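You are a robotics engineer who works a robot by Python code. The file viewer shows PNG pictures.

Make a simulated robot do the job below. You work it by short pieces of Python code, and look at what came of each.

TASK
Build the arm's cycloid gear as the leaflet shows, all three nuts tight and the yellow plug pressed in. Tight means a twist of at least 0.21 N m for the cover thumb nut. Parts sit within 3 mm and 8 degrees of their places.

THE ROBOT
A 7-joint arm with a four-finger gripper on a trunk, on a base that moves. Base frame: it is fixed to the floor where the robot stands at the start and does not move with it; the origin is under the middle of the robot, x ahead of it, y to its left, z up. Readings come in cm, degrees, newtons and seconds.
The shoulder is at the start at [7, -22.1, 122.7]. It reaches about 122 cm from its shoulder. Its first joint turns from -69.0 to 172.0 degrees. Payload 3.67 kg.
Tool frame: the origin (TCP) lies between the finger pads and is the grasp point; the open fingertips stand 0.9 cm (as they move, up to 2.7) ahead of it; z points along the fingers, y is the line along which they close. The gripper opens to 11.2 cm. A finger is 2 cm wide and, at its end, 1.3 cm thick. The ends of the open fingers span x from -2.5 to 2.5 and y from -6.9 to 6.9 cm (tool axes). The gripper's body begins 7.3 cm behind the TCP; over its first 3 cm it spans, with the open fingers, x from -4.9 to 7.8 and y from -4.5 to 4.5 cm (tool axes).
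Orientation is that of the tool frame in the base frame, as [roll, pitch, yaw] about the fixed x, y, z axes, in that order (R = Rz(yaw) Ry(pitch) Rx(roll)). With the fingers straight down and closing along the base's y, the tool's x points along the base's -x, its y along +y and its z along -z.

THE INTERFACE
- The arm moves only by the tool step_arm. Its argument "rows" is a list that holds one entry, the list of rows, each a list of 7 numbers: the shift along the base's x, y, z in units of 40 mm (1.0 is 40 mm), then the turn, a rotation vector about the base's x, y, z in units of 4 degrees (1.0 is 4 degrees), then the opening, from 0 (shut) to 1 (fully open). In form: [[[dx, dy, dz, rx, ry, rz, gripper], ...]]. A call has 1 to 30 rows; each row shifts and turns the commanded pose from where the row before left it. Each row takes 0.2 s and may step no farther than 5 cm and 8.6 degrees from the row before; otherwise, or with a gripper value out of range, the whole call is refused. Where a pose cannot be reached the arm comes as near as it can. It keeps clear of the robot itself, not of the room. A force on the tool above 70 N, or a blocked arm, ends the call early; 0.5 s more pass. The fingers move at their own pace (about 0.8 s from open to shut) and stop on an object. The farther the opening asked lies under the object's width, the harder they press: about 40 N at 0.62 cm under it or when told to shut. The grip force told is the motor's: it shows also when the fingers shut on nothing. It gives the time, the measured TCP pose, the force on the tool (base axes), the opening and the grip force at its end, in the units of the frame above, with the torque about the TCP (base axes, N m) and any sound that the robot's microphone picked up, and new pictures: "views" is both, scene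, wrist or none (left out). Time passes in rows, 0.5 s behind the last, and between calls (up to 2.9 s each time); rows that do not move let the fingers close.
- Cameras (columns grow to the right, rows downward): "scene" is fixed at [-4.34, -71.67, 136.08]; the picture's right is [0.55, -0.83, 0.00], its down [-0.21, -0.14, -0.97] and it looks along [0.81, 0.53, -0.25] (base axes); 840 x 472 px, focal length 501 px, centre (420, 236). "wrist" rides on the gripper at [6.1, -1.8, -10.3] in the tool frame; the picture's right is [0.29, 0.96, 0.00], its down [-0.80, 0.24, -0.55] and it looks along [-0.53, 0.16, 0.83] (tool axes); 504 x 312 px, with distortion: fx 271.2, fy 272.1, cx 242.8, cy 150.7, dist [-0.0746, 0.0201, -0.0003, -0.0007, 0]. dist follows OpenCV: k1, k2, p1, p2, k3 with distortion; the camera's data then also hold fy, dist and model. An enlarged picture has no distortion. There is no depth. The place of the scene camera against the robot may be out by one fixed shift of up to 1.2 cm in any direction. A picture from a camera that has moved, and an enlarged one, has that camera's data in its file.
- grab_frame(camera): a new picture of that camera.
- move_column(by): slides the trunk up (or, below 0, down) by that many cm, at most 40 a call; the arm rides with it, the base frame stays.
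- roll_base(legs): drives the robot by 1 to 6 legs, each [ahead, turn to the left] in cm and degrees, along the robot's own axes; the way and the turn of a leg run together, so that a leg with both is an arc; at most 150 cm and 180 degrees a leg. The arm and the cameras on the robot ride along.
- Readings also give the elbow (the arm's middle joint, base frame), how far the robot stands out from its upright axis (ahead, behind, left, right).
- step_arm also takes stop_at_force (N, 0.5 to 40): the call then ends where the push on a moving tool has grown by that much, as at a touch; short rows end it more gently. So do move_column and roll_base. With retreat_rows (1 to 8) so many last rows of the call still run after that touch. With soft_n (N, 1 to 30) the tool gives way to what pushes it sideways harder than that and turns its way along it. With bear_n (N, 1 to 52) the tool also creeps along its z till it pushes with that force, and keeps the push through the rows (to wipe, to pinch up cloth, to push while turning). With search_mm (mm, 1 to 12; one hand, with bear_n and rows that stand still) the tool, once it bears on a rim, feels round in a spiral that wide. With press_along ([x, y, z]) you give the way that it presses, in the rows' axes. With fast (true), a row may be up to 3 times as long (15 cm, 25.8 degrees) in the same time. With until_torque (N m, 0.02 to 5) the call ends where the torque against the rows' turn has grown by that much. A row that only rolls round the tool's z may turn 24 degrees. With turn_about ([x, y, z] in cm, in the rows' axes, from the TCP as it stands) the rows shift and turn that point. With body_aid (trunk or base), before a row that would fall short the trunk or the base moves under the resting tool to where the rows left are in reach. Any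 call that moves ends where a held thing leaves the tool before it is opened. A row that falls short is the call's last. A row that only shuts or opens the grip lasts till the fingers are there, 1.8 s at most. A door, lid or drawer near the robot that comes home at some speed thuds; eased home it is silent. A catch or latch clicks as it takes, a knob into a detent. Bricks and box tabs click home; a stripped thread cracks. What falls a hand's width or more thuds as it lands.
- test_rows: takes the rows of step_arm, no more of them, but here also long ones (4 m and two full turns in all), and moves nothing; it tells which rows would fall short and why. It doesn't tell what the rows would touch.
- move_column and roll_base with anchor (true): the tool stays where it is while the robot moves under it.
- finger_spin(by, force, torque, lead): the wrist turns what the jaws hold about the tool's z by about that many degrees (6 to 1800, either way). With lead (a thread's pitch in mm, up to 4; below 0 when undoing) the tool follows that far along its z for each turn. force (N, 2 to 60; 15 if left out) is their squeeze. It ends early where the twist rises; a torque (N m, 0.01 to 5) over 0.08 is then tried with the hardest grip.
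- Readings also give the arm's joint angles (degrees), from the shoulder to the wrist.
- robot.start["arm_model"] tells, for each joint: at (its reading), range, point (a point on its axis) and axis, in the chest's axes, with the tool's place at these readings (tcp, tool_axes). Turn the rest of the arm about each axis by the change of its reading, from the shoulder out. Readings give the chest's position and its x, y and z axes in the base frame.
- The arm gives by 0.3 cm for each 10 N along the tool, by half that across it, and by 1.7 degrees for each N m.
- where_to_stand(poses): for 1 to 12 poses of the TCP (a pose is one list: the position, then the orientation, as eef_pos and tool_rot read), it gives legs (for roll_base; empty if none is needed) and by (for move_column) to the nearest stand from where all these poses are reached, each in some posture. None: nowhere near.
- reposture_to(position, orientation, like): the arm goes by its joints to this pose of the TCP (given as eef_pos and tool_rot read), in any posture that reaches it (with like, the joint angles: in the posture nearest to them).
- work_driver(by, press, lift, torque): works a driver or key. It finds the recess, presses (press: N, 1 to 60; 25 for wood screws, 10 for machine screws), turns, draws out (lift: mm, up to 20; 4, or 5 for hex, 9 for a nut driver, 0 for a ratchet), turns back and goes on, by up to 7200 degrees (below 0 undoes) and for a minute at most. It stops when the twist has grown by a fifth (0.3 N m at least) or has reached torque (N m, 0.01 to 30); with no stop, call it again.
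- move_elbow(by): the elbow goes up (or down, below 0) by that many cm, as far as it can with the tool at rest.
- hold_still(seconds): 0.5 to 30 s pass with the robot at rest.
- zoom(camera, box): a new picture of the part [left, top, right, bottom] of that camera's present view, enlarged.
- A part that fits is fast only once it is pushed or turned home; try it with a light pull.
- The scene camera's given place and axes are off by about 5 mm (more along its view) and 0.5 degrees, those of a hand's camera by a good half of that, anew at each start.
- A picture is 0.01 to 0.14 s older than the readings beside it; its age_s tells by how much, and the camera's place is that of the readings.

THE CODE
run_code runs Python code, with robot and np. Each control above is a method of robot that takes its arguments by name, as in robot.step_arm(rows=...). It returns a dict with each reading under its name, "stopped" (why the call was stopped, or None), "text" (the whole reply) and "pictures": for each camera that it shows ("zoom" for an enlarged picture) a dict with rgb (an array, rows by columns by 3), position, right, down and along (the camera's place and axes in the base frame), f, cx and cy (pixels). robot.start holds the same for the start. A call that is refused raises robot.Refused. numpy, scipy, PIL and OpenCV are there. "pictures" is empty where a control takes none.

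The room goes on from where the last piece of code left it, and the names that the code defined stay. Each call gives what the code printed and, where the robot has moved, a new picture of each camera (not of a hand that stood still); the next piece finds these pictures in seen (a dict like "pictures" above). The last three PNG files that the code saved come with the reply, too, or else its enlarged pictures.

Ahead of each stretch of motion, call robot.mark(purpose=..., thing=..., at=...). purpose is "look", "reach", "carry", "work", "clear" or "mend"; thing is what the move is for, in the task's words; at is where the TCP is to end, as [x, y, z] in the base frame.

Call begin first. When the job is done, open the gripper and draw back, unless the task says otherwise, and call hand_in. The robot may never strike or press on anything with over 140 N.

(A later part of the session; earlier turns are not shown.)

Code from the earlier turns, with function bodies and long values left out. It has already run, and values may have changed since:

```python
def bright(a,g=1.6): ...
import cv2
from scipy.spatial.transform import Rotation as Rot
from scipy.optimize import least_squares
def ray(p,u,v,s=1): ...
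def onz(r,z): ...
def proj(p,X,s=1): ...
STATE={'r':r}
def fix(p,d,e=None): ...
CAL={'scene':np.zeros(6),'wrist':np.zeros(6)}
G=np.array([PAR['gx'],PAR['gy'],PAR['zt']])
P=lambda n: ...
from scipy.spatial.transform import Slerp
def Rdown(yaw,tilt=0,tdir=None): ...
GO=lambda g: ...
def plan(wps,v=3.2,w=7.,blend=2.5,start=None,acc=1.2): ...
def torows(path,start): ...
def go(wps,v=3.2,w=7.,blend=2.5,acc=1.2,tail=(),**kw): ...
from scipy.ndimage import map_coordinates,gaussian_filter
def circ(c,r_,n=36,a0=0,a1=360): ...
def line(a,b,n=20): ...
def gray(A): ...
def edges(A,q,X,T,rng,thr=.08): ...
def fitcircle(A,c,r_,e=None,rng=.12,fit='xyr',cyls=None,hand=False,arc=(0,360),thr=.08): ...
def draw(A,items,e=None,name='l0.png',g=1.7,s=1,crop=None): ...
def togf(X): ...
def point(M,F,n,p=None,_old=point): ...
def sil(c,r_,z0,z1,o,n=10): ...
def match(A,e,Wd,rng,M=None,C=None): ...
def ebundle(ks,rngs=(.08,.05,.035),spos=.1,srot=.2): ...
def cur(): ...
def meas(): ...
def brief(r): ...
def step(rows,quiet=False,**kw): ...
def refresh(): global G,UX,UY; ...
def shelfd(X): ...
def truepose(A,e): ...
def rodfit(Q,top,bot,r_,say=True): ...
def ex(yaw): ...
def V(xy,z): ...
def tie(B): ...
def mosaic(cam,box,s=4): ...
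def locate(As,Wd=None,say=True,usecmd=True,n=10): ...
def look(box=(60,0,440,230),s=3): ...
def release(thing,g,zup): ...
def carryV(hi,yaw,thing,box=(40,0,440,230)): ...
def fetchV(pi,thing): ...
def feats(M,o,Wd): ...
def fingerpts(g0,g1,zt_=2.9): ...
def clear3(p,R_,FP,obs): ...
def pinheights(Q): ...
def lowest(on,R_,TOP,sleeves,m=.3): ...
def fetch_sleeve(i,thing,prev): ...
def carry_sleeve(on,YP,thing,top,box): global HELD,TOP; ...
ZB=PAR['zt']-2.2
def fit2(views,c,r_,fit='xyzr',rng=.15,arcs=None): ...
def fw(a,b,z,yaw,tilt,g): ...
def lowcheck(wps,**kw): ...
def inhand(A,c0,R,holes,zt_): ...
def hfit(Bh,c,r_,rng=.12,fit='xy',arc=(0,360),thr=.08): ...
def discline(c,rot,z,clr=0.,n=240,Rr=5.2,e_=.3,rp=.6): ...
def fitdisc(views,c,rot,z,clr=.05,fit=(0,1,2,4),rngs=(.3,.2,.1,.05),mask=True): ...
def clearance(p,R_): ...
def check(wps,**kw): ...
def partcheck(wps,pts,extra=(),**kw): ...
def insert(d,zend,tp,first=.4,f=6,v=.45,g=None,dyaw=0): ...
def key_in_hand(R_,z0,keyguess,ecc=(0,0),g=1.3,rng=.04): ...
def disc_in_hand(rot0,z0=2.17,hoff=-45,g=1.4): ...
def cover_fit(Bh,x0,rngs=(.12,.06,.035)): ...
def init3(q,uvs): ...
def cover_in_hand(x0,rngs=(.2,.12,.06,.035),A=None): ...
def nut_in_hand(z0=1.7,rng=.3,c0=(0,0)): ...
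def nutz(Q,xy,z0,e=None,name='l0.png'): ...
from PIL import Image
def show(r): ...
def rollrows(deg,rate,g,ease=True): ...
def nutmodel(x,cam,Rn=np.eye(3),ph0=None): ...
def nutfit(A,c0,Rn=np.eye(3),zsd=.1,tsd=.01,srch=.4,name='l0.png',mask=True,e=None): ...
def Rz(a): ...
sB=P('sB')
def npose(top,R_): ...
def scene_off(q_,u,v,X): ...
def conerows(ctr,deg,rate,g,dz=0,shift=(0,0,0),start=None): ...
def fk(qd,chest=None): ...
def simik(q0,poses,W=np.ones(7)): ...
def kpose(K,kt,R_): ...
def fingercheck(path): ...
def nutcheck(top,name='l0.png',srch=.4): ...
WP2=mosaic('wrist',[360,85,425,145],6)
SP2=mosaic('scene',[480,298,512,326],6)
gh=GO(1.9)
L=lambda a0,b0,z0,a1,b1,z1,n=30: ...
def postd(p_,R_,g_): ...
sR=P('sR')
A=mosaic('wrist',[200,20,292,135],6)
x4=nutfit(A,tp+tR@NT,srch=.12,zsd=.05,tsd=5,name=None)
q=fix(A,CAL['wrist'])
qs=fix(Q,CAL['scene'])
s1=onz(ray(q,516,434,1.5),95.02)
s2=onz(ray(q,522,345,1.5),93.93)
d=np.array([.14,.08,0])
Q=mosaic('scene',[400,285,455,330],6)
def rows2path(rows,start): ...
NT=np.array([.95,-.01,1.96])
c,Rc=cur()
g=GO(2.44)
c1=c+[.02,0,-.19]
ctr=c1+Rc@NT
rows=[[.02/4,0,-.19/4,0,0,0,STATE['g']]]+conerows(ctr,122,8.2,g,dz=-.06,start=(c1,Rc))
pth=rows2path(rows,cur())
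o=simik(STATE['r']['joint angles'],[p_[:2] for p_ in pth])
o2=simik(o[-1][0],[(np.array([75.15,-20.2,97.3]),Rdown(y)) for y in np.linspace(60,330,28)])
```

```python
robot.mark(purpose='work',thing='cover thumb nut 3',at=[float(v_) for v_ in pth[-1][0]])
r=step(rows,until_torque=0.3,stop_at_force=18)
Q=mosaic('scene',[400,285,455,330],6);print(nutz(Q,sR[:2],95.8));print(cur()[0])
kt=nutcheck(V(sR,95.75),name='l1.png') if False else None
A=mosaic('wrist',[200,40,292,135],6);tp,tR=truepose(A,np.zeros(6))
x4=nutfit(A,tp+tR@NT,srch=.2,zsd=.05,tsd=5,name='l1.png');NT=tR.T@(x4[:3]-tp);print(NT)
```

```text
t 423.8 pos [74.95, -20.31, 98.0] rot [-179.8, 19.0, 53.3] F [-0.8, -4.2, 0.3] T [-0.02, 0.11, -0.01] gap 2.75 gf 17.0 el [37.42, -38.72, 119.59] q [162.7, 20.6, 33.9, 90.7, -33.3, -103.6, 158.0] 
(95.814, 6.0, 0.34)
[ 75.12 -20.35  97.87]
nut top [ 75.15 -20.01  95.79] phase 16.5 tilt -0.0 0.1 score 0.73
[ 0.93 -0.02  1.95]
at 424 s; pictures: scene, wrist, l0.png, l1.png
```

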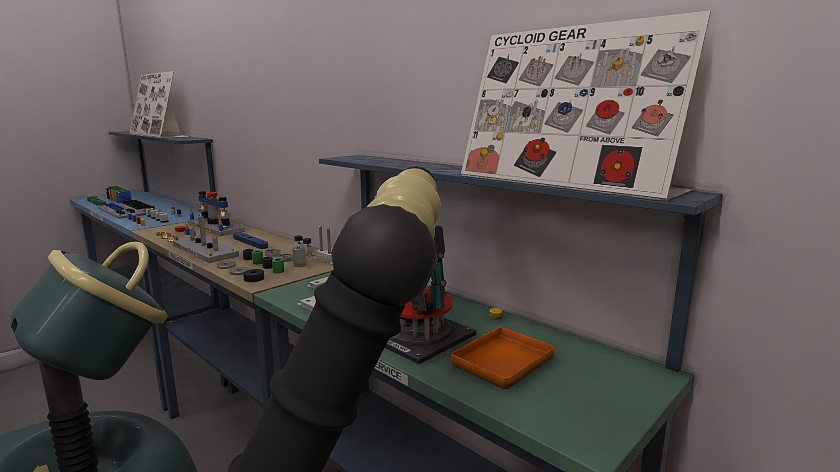

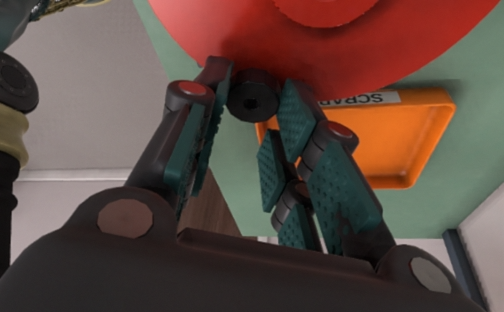

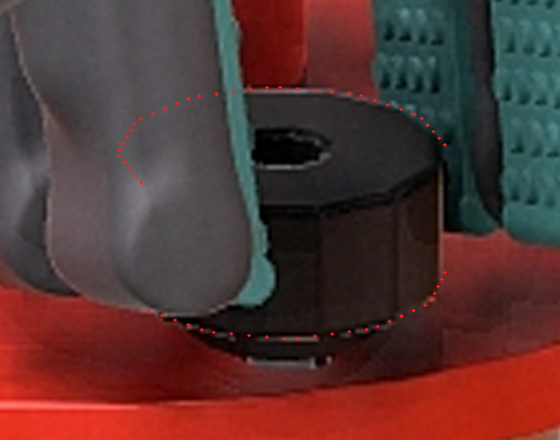

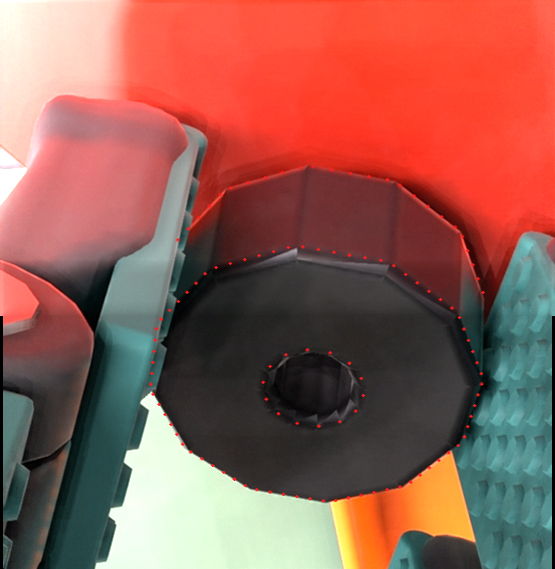

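```python
c,Rc=cur();Kc=c+Rc@NT-[0,0,.55]+np.array([-.01,-.06,0]);print(Kc)
KT0=Rc.T@(Kc-c);g=GO(3.5)
Ra=Rdown(85,0);sl=Slerp([0,1],Rot.from_matrix([Rc,Ra]));KT1=np.array([0,0,2.1])
fr=np.cumsum([.55,1,1,1,1]);fr/=fr[-1]
path=[(kpose(Kc,KT0+(KT1-KT0)*f,sl(f).as_matrix()),sl(f).as_matrix(),g) for f in fr]
fingercheck(path)
rows=torows(path,(c,Rc));print(np.round([np.linalg.norm(w_[3:6])*4 for w_ in rows],1))
STATE['cmd']=path[-1][:2];rb=rollrows(-222,23.5,g);STATE['cmd']=(c,Rc)
t=robot.test_rows(rows=[rows+rb])['text'];print(t)
fingercheck([(path[-1][0],Rdown(y),g) for y in range(85,265,15)])
if 'every row' in t:
    robot.mark(purpose='work',thing='cover thumb nut 3',at=[float(v_) for v_ in path[-1][0]])
    r=step([[0,0,0,0,0,0,g]]+rows+rb)
    kt=nutcheck(V(sR,95.75))
```

```text
[ 75.25 -20.21  95.18]
(low 0.33 hub 3.13 sh 5.88) (low 0.28 hub 2.57 sh 6.74) (low 0.29 hub 2.00 sh 7.47) (low 0.34 hub 1.45 sh 8.05) (low 0.45 hub 0.96 sh 8.48) 
[4.5 8.2 8.2 8.2 8.2]
every row is in reach
(low 0.45 hub 0.96 sh 8.48) (low 0.45 hub 0.61 sh 8.48) (low 0.45 hub 0.89 sh 8.48) (low 0.45 hub 1.64 sh 8.48) (low 0.45 hub 1.98 sh 8.48) (low 0.45 hub 1.12 sh 8.48) (low 0.45 hub 0.64 sh 8.48) (low 0.45 hub 0.76 sh 8.48) (low 0.45 hub 1.43 sh 8.48) (low 0.45 hub 1.99 sh 8.48) (low 0.45 hub 2.20 sh 8.48) (low 0.45 hub 1.69 sh 8.48) 
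t 428.3 pos [75.17, -20.22, 97.3] rot [-179.8, 0.0, -52.6] F [0.0, -1.0, -0.5] T [0.01, 0.0, 0.02] gap 3.5 gf 0.1 el [48.61, -55.84, 100.43] q [134.7, 44.0, 83.8, 96.4, -54.2, -110.3, -70.2] 
nut top [ 75.55 -20.13  95.73] phase 16.0 tilt 0.0 0.0 score 0.88
knob in tool [-0.11 -0.07  2.07] in base [-0.01  0.13  0.  ]
at 428 s; pictures: scene, wrist, l0.png
```

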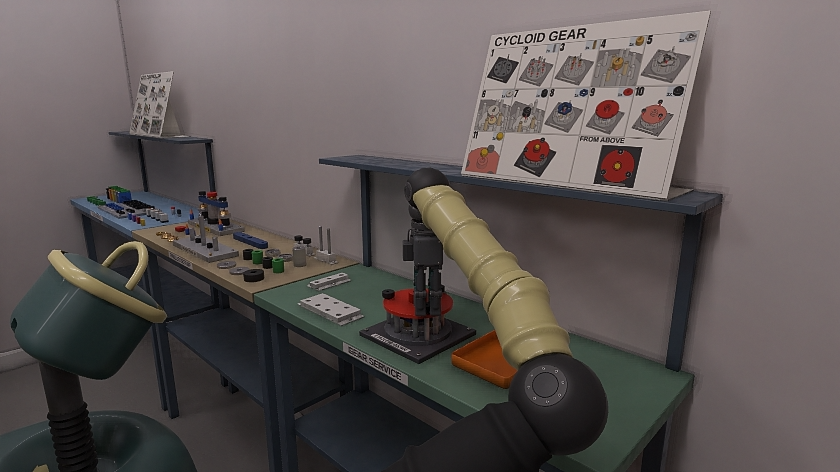

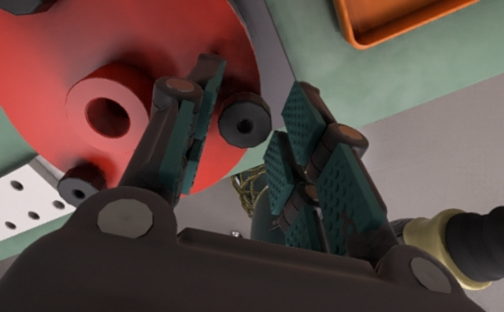

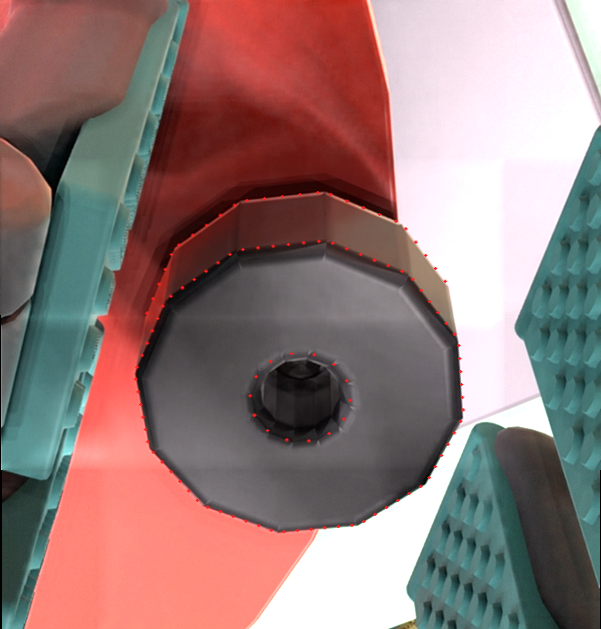

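```python
gl=GO(2.33);go_=GO(3.4)
for k_ in range(3):
    if k_: r=step([[0,0,0,0,0,0,go_]]+rollrows(-252,23.5,go_),quiet=True)
    first=[[0,.05/4,0,0,0,0,GO(2.95)]] if k_==0 else []
    r=step(first+[[0,0,0,0,0,0,gl]]+rollrows(252,19,gl),until_torque=0.15)
    Q=mosaic('scene',[400,285,455,330],6);hz=nutz(Q,sR[:2],95.73-.07*k_,name='l1.png');print(hz)
    if r['stopped'] or (k_==0 and hz[2]>.3 and hz[0]>95.79): break
kt=nutcheck(V(sR,95.55))
```

```text
t 432.7 pos [75.21, -20.17, 97.19] rot [-179.9, -0.1, 55.3] F [-2.1, 0.5, 0.2] T [0.07, 0.02, 0.03] gap 2.59 gf 11.0 el [33.92, -44.54, 118.1] q [166.7, 27.6, 33.8, 96.2, -30.0, -88.0, 157.3] 
(95.77, 0.0, 0.0)
t 439.8 pos [75.16, -20.13, 97.29] rot [-179.9, 0.1, 54.9] F [-1.1, -0.3, 0.5] T [0.04, 0.06, -0.02] gap 2.51 gf 10.6 el [33.55, -44.54, 117.77] q [166.8, 27.6, 33.7, 96.2, -30.1, -88.1, 157.7] 
(95.7, 0.0, 0.0)
t 447.0 pos [75.19, -20.15, 97.21] rot [-179.7, -0.1, 55.1] F [-2.8, 0.7, 0.0] T [0.02, -0.01, 0.06] gap 2.57 gf 10.5 el [33.87, -45.19, 117.69] q [166.3, 28.3, 34.7, 96.3, -30.6, -88.4, 158.3] 
(95.63, 0.0, 0.0)
nut top [ 75.2  -19.87  95.66] phase 13.5 tilt 0.0 -0.0 score 0.70
knob in tool [-0.   -0.02  2.17] in base [-0.02  0.01  0.  ]
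at 447 s; pictures: scene, wrist, l1.png, l0.png
```

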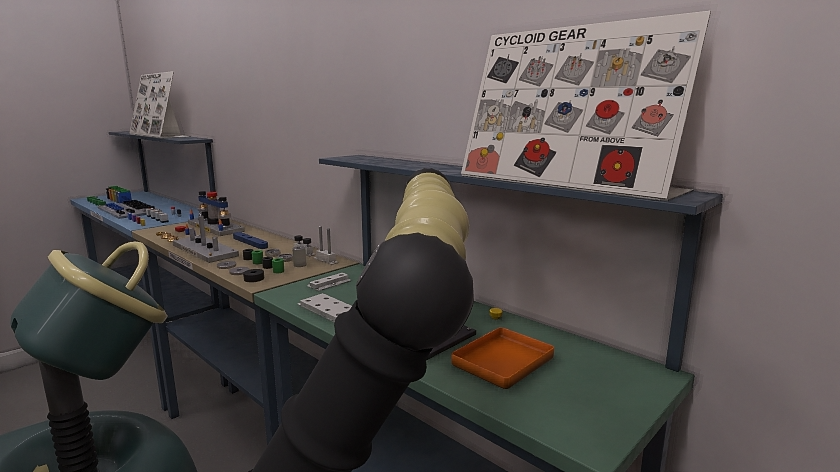

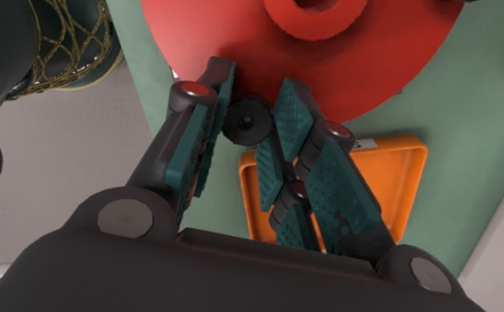

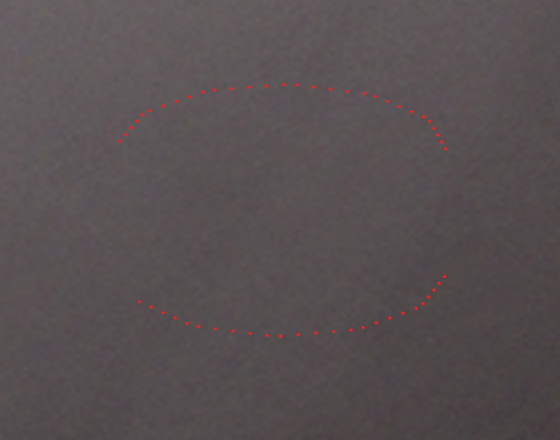

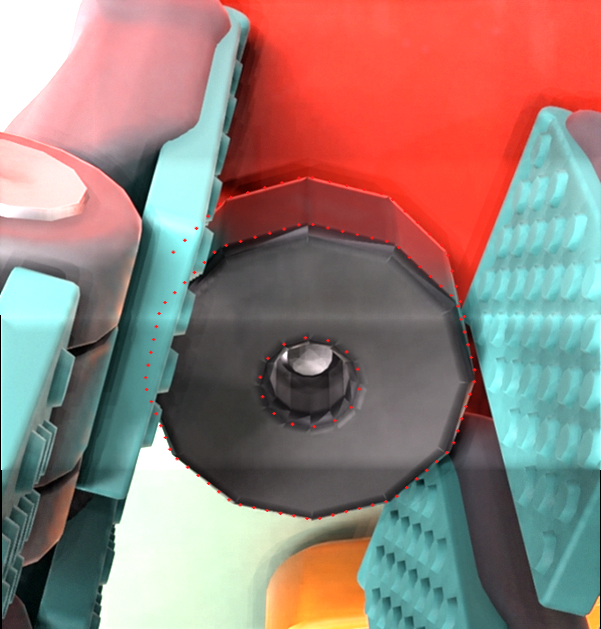

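```python
r=step([[0,0,0,0,0,0,go_]]+rollrows(-252,23.5,go_),quiet=True)
Q=mosaic('scene',[400,285,455,330],6);print(nutz(Q,sR[:2],95.58,name='l1.png'))
gm_=GO(2.28);z_=cur()[1][:,2]
rows=[[0,0,0,0,0,0,gm_]]+[[0,0,0,*(z_*a/4),gm_] for a in[9,18,19,19,19,19,19,17,12,8]+[5]*13]
r=step(rows,until_torque=0.12)
print(cur()[0],Rot.from_matrix(cur()[1]).as_euler('xyz',degrees=True))
```

```text
(95.62, 16.5, 0.14)
t 455.5 pos [75.17, -20.26, 97.34] rot [180.0, -0.4, 99.3] F [-1.2, 1.8, 1.0] T [0.0, 0.02, -0.02] gap 2.58 gf 14.2 el [36.59, -48.6, 114.77] q [162.2, 32.8, 42.3, 96.4, -35.7, -91.6, 119.3] STOP stopped in row 22: the torque grew by the amount asked; the commanded pose is now the measured one
   > stopped in row 22: the torque grew by the amount asked; the commanded pose is now the measured one
[ 75.17 -20.26  97.34] [180.   -0.4  99.3]
at 455 s; pictures: scene, wrist, l1.png
```

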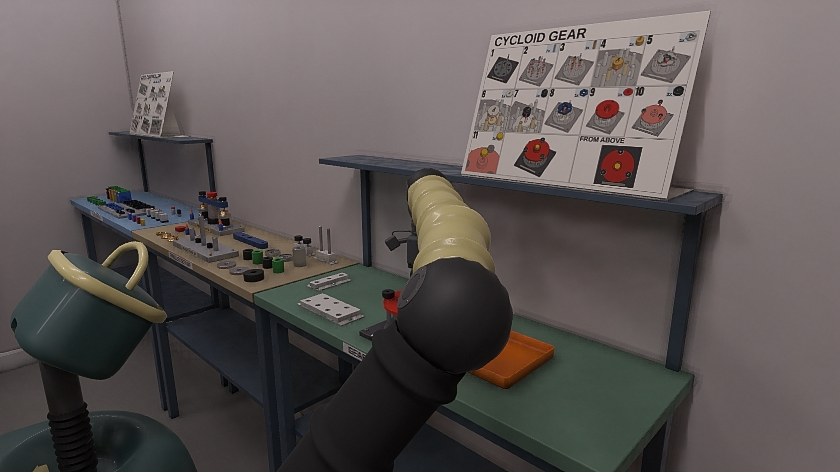

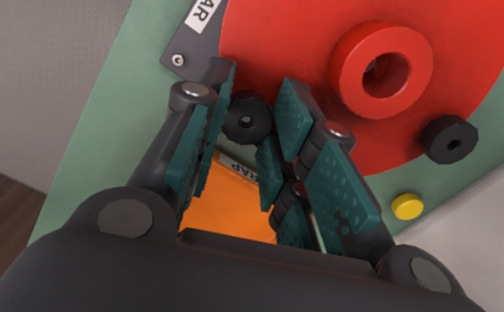

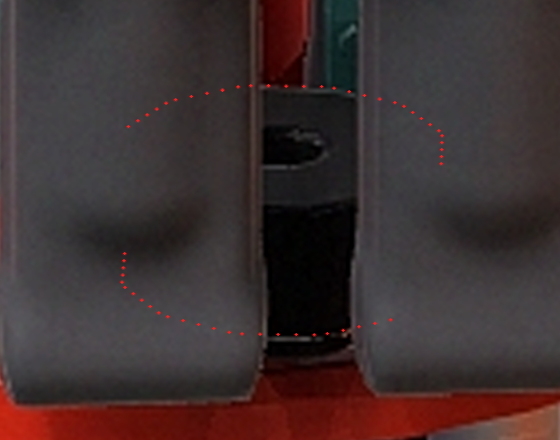

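```python
r=step([[0,0,0,0,0,0,gh]]+rollrows(18,2.25,gh,False),until_torque=0.42)
```

```text
t 459.3 pos [75.17, -20.26, 97.33] rot [179.9, -0.4, 81.9] F [3.3, -0.8, 0.9] T [0.02, -0.06, 0.37] gap 2.58 gf 37.9 el [35.73, -47.61, 115.31] q [163.0, 32.1, 40.9, 96.4, -34.9, -90.9, 135.6]
at 459 s; pictures: scene, wrist
```

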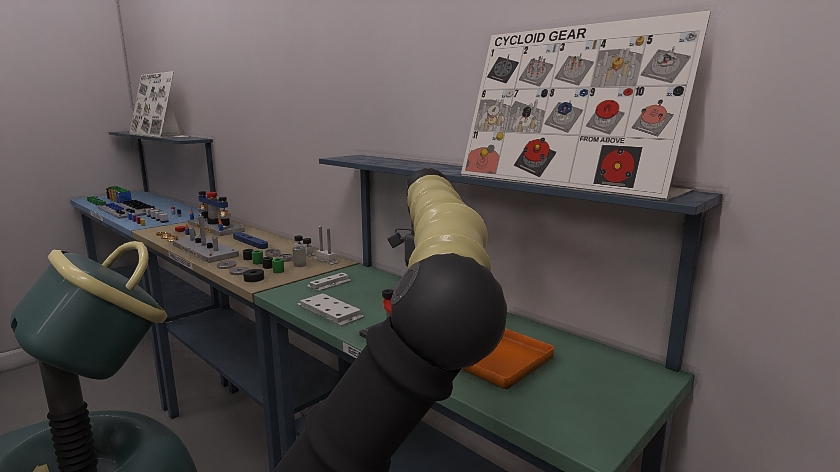

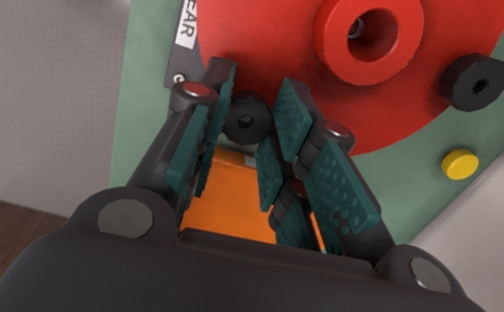

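```python
LF=mosaic('scene',[462,122,650,196],6);Image.fromarray(bright(LF['rgb'],1.3)).resize((1690,666),Image.BICUBIC).save('l0.png')
HB=mosaic('wrist',[300,0,440,100],6);WP3=mosaic('wrist',[430,135,495,195],6)
a1=cv2.resize(bright(SP2['rgb'],1.6),None,fx=4,fy=4,interpolation=cv2.INTER_CUBIC);a2=cv2.resize(bright(WP2['rgb'],1.3),None,fx=1.8,fy=1.8,interpolation=cv2.INTER_CUBIC)
im=np.zeros((max(a1.shape[0],a2.shape[0]),a1.shape[1]+a2.shape[1],3),np.uint8);im[:a1.shape[0],:a1.shape[1]]=a1;im[:a2.shape[0],a1.shape[1]:]=a2;Image.fromarray(im).save('l1.png');print(a1.shape,a2.shape)
Image.fromarray(bright(HB['rgb'],1.6)).save('l2.png')
```

```text
(1888, 3360, 3) (644, 905, 3)
at 459 s; pictures: l0.png, l2.png
```

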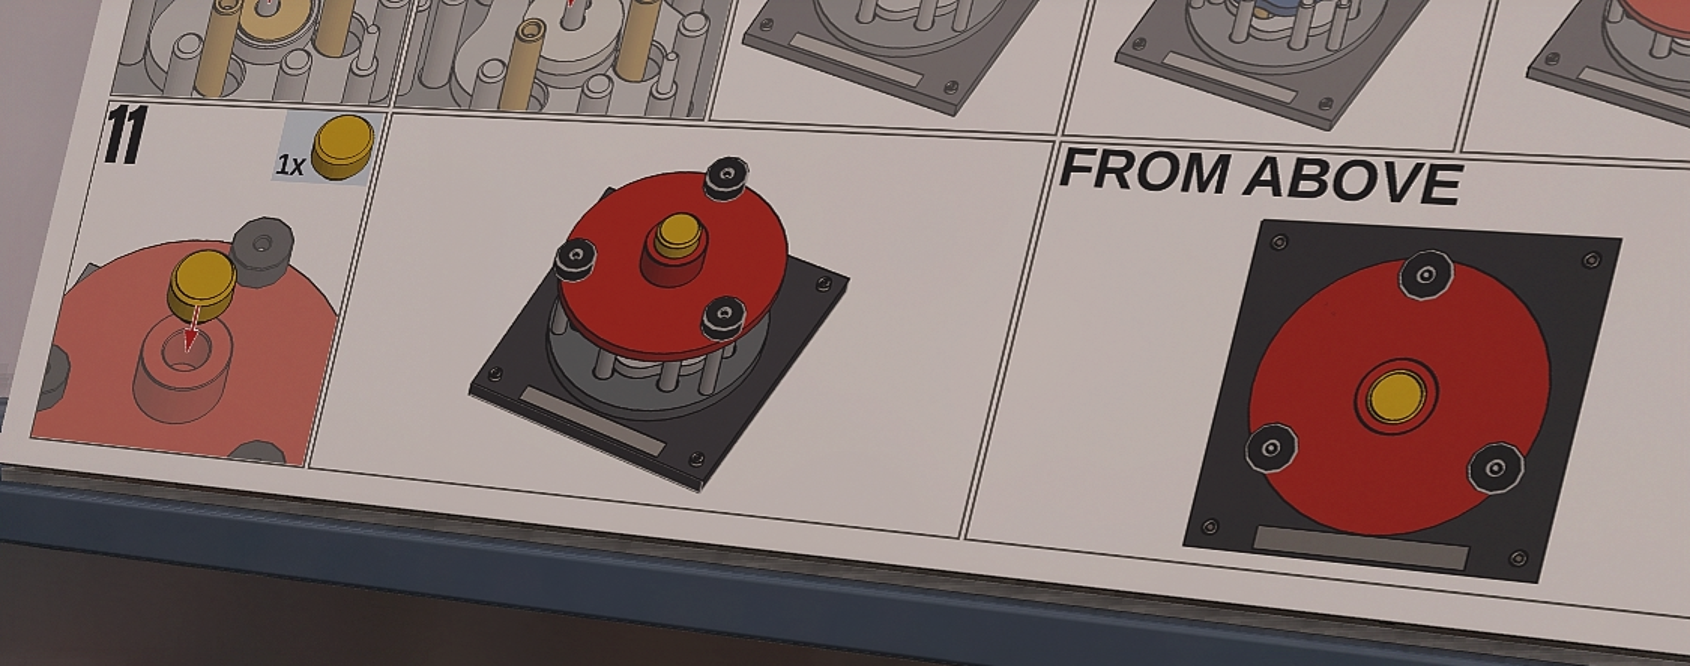

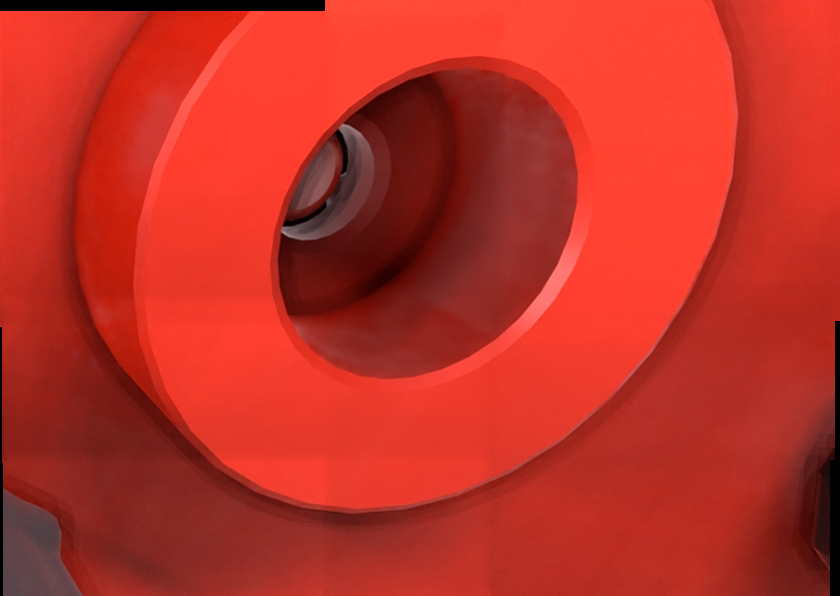

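```python
qs=fix(SP2,CAL['scene']);u0,v0=proj(qs,np.array([97,-25.6,87]))[0];print(u0,v0,SP2['f'])
cx0,cy0=int(u0)-70,int(v0)-60
Image.fromarray(cv2.resize(bright(SP2['rgb'],1.6)[cy0:cy0+120,cx0:cx0+140],None,fx=6,fy=6,interpolation=cv2.INTER_CUBIC)).save('l0.png');print(cx0,cy0)
Image.fromarray(a2).save('l1.png')
```

```text
417.83806170200404 249.9317814667888 2995.0
347 189
at 459 s; pictures: l0.png, l1.png
```

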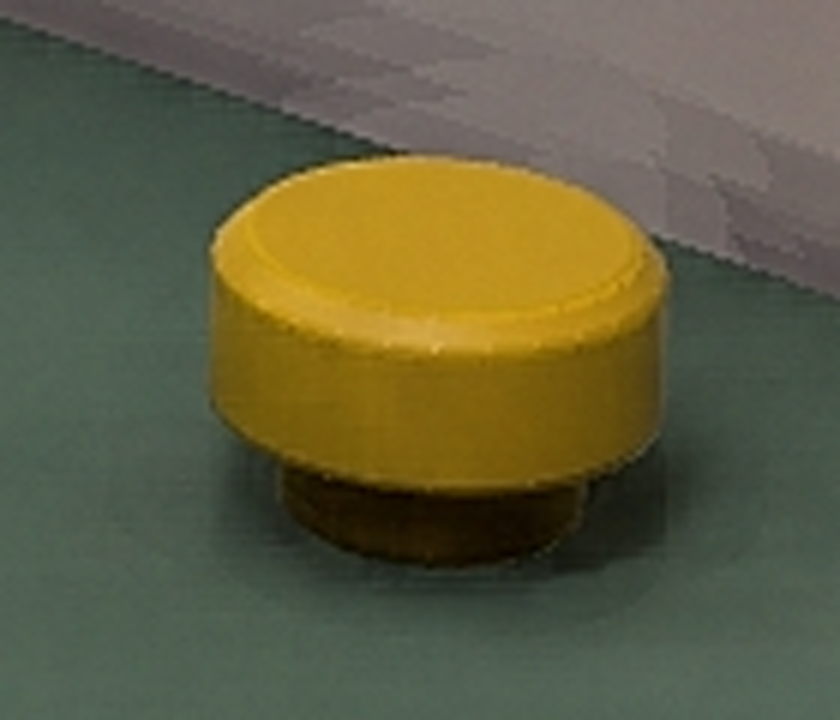

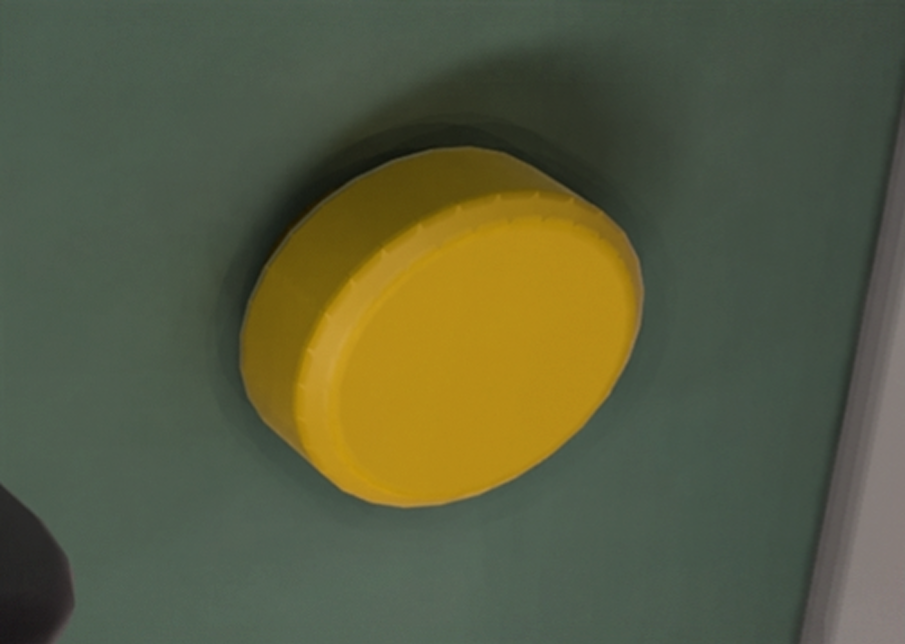

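```python
def plugmodel(x,cam,az,stem=True,Rn=np.eye(3)):
    """x: top centre(3), r head, chamfer, head height, total height, r stem"""
    c_=np.zeros(3);F=[circ(c_-[0,0,x[4]],x[3],40,az-100,az+100),circ(c_-[0,0,x[5]],x[3],36,az-80,az+80),circ(c_,x[3]-x[4],30,az+130,az+230)]
    if stem: F+=[circ(c_-[0,0,x[6]-.03],x[7],24,az-70,az+70)]+[line(r_*ex(az+s*90)-[0,0,z0],r_*ex(az+s*90)-[0,0,z1],8) for s in(-1,1) for r_,z0,z1 in((x[3],x[4]+.1,x[5]-.1),(x[7],x[6]-.3,x[6]-.1))]
    return np.concatenate([f[0] for f in F])@Rn.T+x[:3],np.concatenate([f[1] for f in F])@Rn.T
qs=fix(SP2,CAL['scene']);top=onz(ray(qs,cx0+440/6,cy0+238/6),87.8);print(top)
x=np.r_[top,1.5,.18,1.2,2.0,1.0];az=np.degrees(np.arctan2(*(qs['position']-top)[1::-1]))
for rg in(.15,.1,.06,.05):
    X,T=plugmodel(x,None,az);m_,n_,ok=edges(SP2,qs,X,T,rg,.03)
    s=least_squares(lambda y:np.r_[((proj(qs,plugmodel(y,None,az)[0])-m_)*n_).sum(1)[ok],(y[2]-y[6]-ZB)*100],x,loss='cauchy',f_scale=.5);x=s.x
print(x.round(3),togf(x[:3]));PL=x.copy()
draw(SP2,[plugmodel(x,None,az)[0]],s=6,crop=(cx0,cy0,cx0+140,cy0+120))
qw=fix(WP2,CAL['wrist']);print('wrist',onz(ray(qw,487,358,1.8),x[2]),onz(ray(qw,487,358,1.8),x[2]-.15))
for r_,z_h in((1.1,96.1),(1.0,96.0)):
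    q=fix(HB,CAL['wrist']);c_=onz(ray(q,432,222),96.05);print(fitcircle(HB,V(c_,z_h-.05),r_,rng=.06,thr=.02))
```

```text
[ 97.27 -25.55  87.8 ]
[ 97.4  -25.47  87.79   1.48   0.21   1.19   1.99   0.96] [19.51 -6.91]
wrist [ 97.39 -25.06  87.79] [ 97.46 -25.17  87.64]
(array([ 79.51, -14.94,  96.05,   1.08]), 57, 1.03)
(array([ 79.51, -14.9 ,  95.95,   1.02]), 60, 1.32)
at 459 s; pictures: l0.png
```

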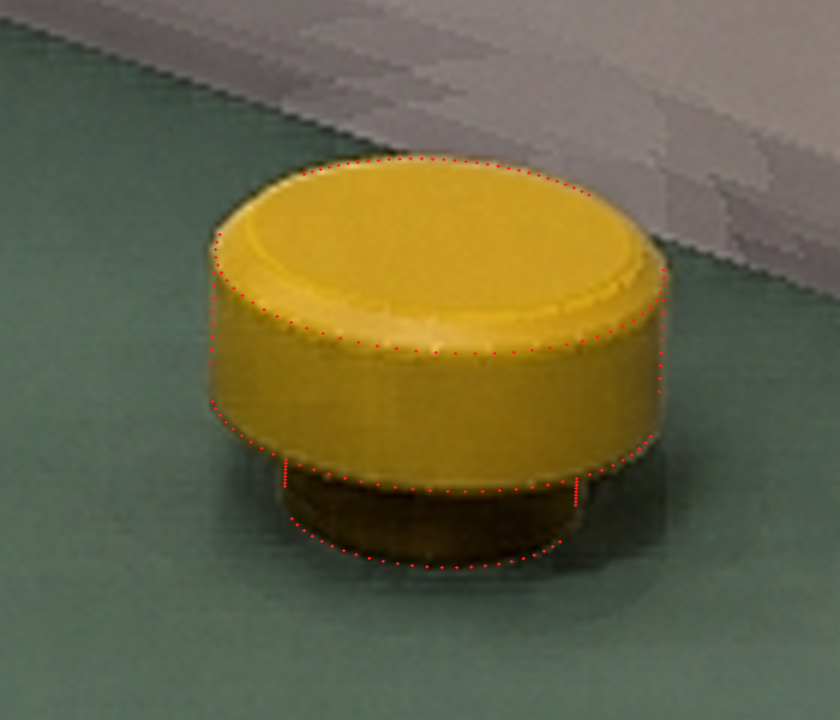

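```python
def geard(p_,R_,g_):
    h=g_*5.59
    X=np.array([[x_,s*y_,z_] for x_ in(-2.5,0,2.5) for s in(-1,1) for y_,z_ in((h,2.9),(h+1.3,2.8),(h+1.6,0),(h+2.2,-2),(4.5,-6))]+[[x_,y_,z_] for x_ in(4,7.8) for y_ in np.linspace(-4.6,4.6,7) for z_ in(-7.3,)]+[[9,y_,z_] for y_ in(-4.5,-2,.5) for z_ in(-8.5,-12)])@R_.T+p_
    def dc(c_,r_,zt): return np.hypot(np.maximum(np.hypot(*(X[:,:2]-c_[:2]).T)-r_,0),np.maximum(X[:,2]-zt,0)).min()
    return round(float(min(dc(G,8.2,93.95),dc(G,2.1,96.15),dc(sB,1.4,95.55),dc(P('sL'),1.4,95.55))),1)
RG=Rdown(169.5,6);PT=np.array([0,0,1.98]);pg=PL[:3]-RG@PT;print(pg,clearance(pg,RG))
c,Rc=cur();g=GO(4.4);g0=STATE['g'];STATE['g']=GO(4.)
wp=[(c+[0,0,3.0],Rdown(90,0),GO(4.1)),fw(7.,-9,97.5,150,20,g),fw(14.5,-7.6,92.6,169.5,27,g),fw(19.0,-6.9,89.3,169.5,18,g)]
check(wp,v=3.0,w=8.2);lowcheck(wp,v=3.0,w=8.2);path,_=plan(wp,v=3.0,w=8.2);STATE['g']=g0
print([geard(*p_) for p_ in path],geard(pg,RG,g))
o=simik(STATE['r']['joint angles'],[p_[:2] for p_ in path]+[(pg,RG)])
for q_,el in o[::4]+o[-1:]: print(q_.round(0),el.round(0))
```

```text
[ 97.19 -25.43  89.76] (np.float64(2.4647844392298968), np.float64(13.464375704803189), np.float64(0.582497578846894))
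rows 17 clearance wrist/body/wall [0.82 4.03 3.43] every row is in reach
(-3.3 -5.8 95.1|8.5) (-3.2 -5.8 96.7|8.5) (-2.3 -6.2 97.3|7.6) (-1.0 -6.6 97.0|6.7) (0.3 -7.1 96.8|5.9) (1.6 -7.5 96.6|5.3) (2.9 -7.9 96.5|4.8) (4.2 -8.2 96.3|4.4) (5.5 -8.6 96.2|4.2) (7.0 -8.8 95.9|4.0) (9.1 -8.6 94.7|4.4) (11.5 -8.2 93.2|4.1) (14.0 -7.7 91.6|3.3) (16.2 -7.3 90.2|1.4) (17.8 -7.1 89.1|0.8) (18.7 -6.9 88.5|1.2) (19.0 -6.9 88.3|1.3) 
[1.0, 1.0, 1.6, 1.7, 2.1, 2.6, 2.7, 2.6, 2.8, 2.6, 1.7, 2.5, 3.0, 2.6, 1.7, 1.6, 1.7] 3.4
[163.  32.  41.  96. -35. -92. 134.] [ 36. -48. 115.]
[160.  34.  47.  93. -45. -94. 108.] [ 38. -49. 114.]
[156.  38.  52.  93. -57. -89.  79.] [ 39. -52. 111.]
[149.  39.  54.  93. -68. -79.  54.] [ 44. -53. 108.]
[142.  35.  54.  83. -63. -83.  47.] [ 49. -50. 106.]
[137.  32.  54.  74. -56. -91.  41.] [ 53. -47. 105.]
at 459 s; pictures: scene, wrist
```

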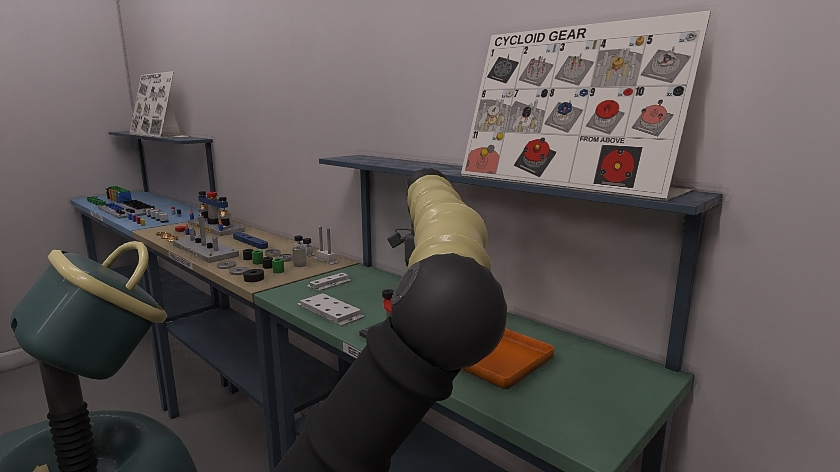

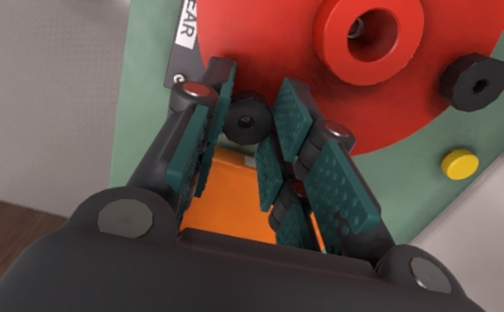

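```python
RG=Rdown(169.5,7);pg=PL[:3]-RG@PT
release('cover thumb nut 3',4.0,100.3);brief(STATE['r'])
wp=[(c+[0,0,3.0],Rdown(90,0),GO(4.1)),fw(7.,-9,97.6,150,20,g),fw(14.5,-7.6,92.5,169.5,28,g),fw(19.0,-6.9,89.1,169.5,19,g)]
check(wp,v=3.0,w=8.2)
robot.mark(purpose='reach',thing='yellow plug',at=[float(v_) for v_ in pg])
r=go(wp,v=3.0,w=8.2)
def plugfit(A,top,zsd=.15,tsd=.01,name='l0.png',Rn=np.eye(3),srch=.5):
    q=fix(A,CAL[A['cam']]);cam=q['position'];az=np.degrees(np.arctan2(*(cam-top)[1::-1]))
    F=[circ(np.array([0,0,-.2]),1.49,60,az-125,az+125),circ(np.array([0,0,-1.19]),1.49,36,az-65,az+65),circ(np.zeros(3),1.29,60,0,360)]
    L_=np.concatenate([f[0] for f in F]);LT=np.concatenate([f[1] for f in F])
    Gm=gray(A);gm=np.hypot(*[np.linalg.norm(np.gradient(Gm,axis=k),axis=-1) for k in(0,1)]);gm=cv2.GaussianBlur(np.minimum(gm,np.percentile(gm,98)),(0,0),2);C=[]
    for dx in np.arange(-srch,srch+.01,.04):
        for dy in np.arange(-srch,srch+.01,.04):
            uv=proj(q,L_@Rn.T+top+[dx,dy,0]);C.append((map_coordinates(gm,[uv[:,1],uv[:,0]],order=1).mean(),dx,dy))
    C.sort(reverse=True);best=None
    def mod(y): Rt=Rot.from_rotvec(np.radians([y[3],y[4],0])).as_matrix()@Rn;return L_@Rt.T+y[:3],LT@Rt.T
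    for s_,dx,dy in C[:30:3]:
        x=np.r_[top+[dx,dy,0],0,0]
        for rg in(.07,.045,.03):
            X,T=mod(x);m_,n_,ok=edges(A,q,X,T,rg,.012)
            s=least_squares(lambda y:np.r_[((proj(q,mod(y)[0])-m_)*n_).sum(1)[ok]*1100/A['f'],(y[2]-top[2])/zsd,y[3]/tsd,y[4]/tsd],x,loss='cauchy');x=s.x
        sc_=np.exp(-s.fun[:-3]**2/1.).sum()/len(X)
        if best is None or sc_>best[0]: best=(sc_,x,mod(x)[0])
    x=best[1];print('plug top',x[:3],'tilt %.1f %.1f score %.2f'%(x[3],x[4],best[0]))
    if name: draw(A,[best[2]],g=1.3,name=name,s=1.3)
    return x
A=mosaic('wrist',[195,45,295,145],6)
x=plugfit(A,PL[:3]);tp,tR=truepose(A,np.zeros(6));print(tp,meas()[0],cur()[0],'in tool',tR.T@(x[:3]-tp))
```

```text
t 460.0 pos [75.14, -20.25, 97.37] rot [179.9, -0.4, 81.6] F [-0.8, -0.7, 0.0] T [0.02, -0.01, -0.01] gap 4.04 gf 0.1 el [35.53, -47.86, 115.6] q [163.1, 32.0, 40.8, 96.4, -34.8, -90.8, 136.0] 
   > mean force: [0.5, -0.52, -1.1]
rows 17 clearance wrist/body/wall [1.22 3.98 3.62] every row is in reach
t 463.7 pos [95.88, -25.08, 91.44] rot [179.9, 19.1, 169.5] F [0.2, 0.9, -0.3] T [0.0, 0.03, 0.0] gap 4.38 gf 0.1 el [48.56, -49.44, 106.6] q [142.3, 35.1, 53.5, 83.8, -63.7, -80.9, 47.3] 
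plug top [ 97.31 -25.69  87.78] tilt 0.0 -0.0 score 0.82
[ 95.83 -25.16  91.37] [ 95.88 -25.08  91.44] [ 96.03 -25.21  91.65] in tool [-0.27 -0.25  3.9 ]
at 464 s; pictures: scene, wrist, l0.png
```

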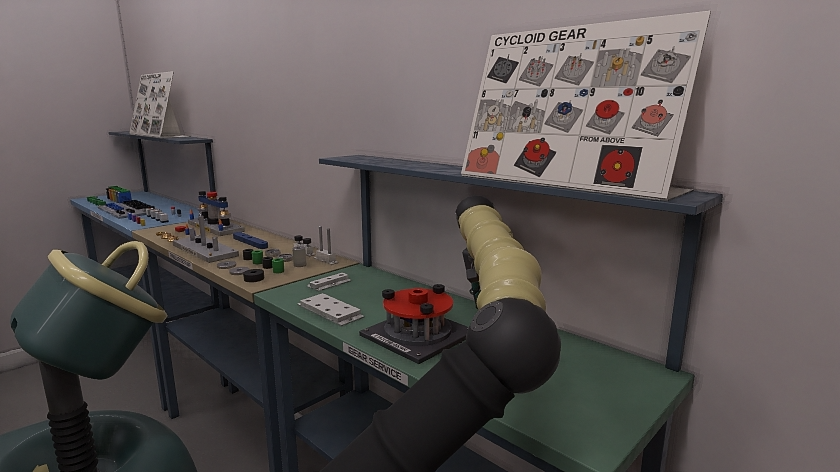

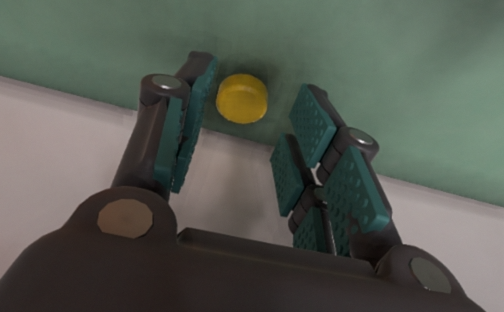

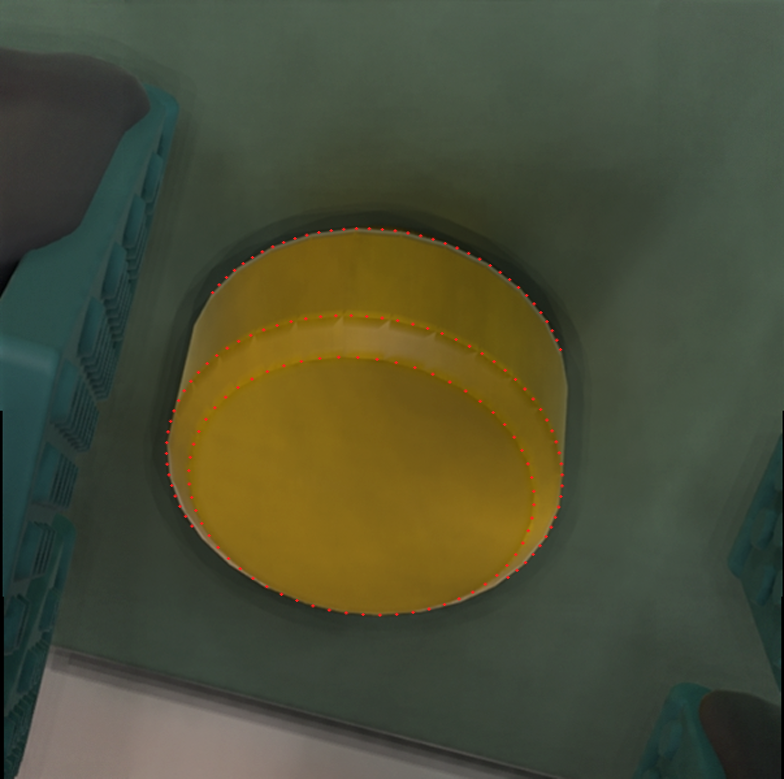

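```python
off=cur()[0]-tp;PT=np.array([-.1,0,1.96]);pg=x[:3]-RG@PT+off;print(pg,off)
wp=[(pg+[-.25,.04,.55],Rdown(169.5,11.5),GO(4.2)),(pg,RG,GO(3.8))]
check(wp,v=1.1,w=3.5,acc=.6,blend=.8);lowcheck(wp,v=1.1,w=3.5,acc=.6,blend=.8)
r=go(wp,v=1.1,w=3.5,acc=.6,blend=.8,stop_at_force=8)
A=mosaic('wrist',[195,65,295,165],6)
x2=plugfit(A,x[:3],srch=.4);tp,tR=truepose(A,np.zeros(6));kt=tR.T@(x2[:3]-tp);print(tp,meas()[0],'top in tool',kt)
```

```text
[ 97.17 -25.67  89.99] [ 0.2  -0.05  0.28]
rows 6 clearance wrist/body/wall [ 1.68 11.37  0.7 ] every row is in reach
(19.1 -6.9 88.0|1.7) (19.3 -7.0 87.7|1.8) (19.5 -7.1 87.3|1.8) (19.6 -7.1 87.0|1.2) (19.7 -7.1 86.9|0.8) (19.7 -7.1 86.8|0.7) 
t 465.5 pos [97.01, -25.6, 89.85] rot [-179.9, 7.2, 169.7] F [-0.5, -0.2, 0.4] T [0.0, 0.02, 0.01] gap 3.85 gf 0.0 el [52.53, -47.27, 105.1] q [137.5, 32.1, 54.3, 74.4, -56.2, -90.3, 41.5] 
plug top [ 97.36 -25.62  87.86] tilt 0.0 -0.0 score 0.71
[ 97.07 -25.71  89.81] [ 97.01 -25.6   89.85] top in tool [-0.02  0.15  1.97]
at 466 s; pictures: scene, wrist, l0.png
```

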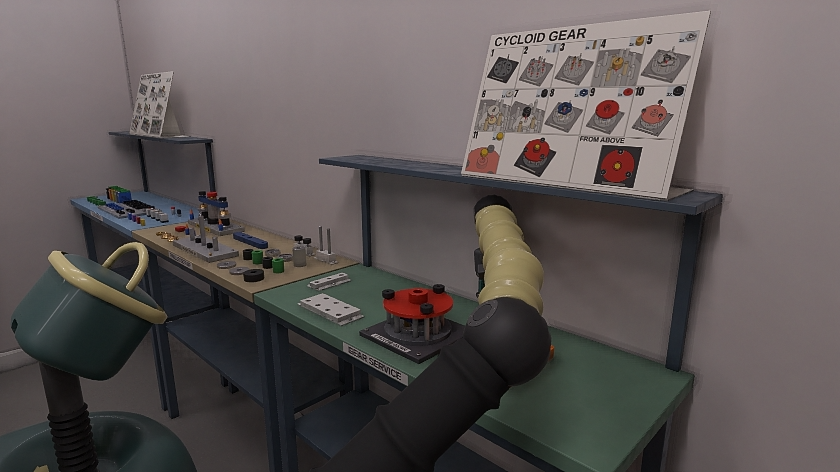

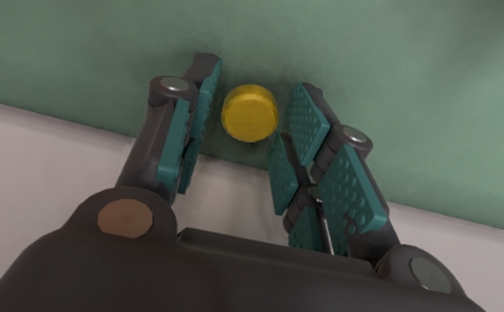

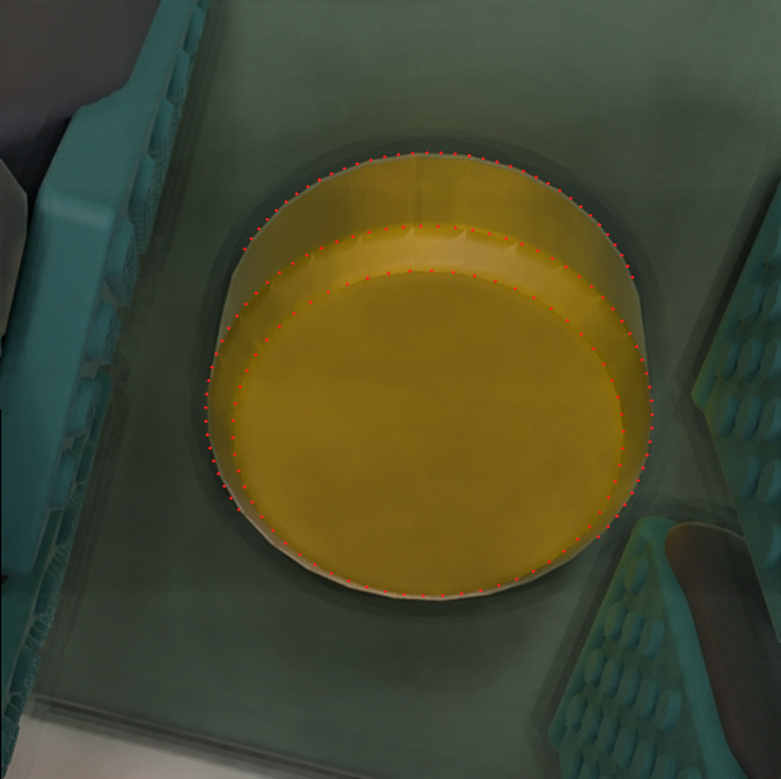

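```python
d=RG@np.array([.07,.14,0]);gp=GO(2.1)
r=step([[*(d/4),0,0,0,GO(3.25)],[0,0,0,0,0,0,gp]])
A=mosaic('wrist',[195,65,295,165],6)
x3_=plugfit(A,x2[:3],srch=.25,zsd=.2,tsd=5);tp,tR=truepose(A,np.zeros(6));NT=tR.T@(x3_[:3]-tp);AXP=tR.T@Rot.from_rotvec(np.radians([x3_[3],x3_[4],0])).as_matrix()[:,2];print(tp,meas()[0],'top in tool',NT,'axis in tool',AXP)
```

```text
t 466.9 pos [97.13, -25.46, 89.79] rot [-179.9, 7.2, 169.7] F [-0.3, -0.8, 1.0] T [-0.04, 0.0, 0.0] gap 2.79 gf 38.4 el [52.53, -47.27, 105.1] q [137.6, 32.0, 54.3, 74.4, -56.1, -90.2, 41.6] 
plug top [ 97.36 -25.54  87.96] tilt 0.5 -0.9 score 0.59
[ 97.1  -25.45  89.88] [ 97.13 -25.46  89.79] top in tool [-0.03 -0.04  1.94] axis in tool [-0.11 -0.02 -0.99]
at 467 s; pictures: scene, wrist, l0.png
```

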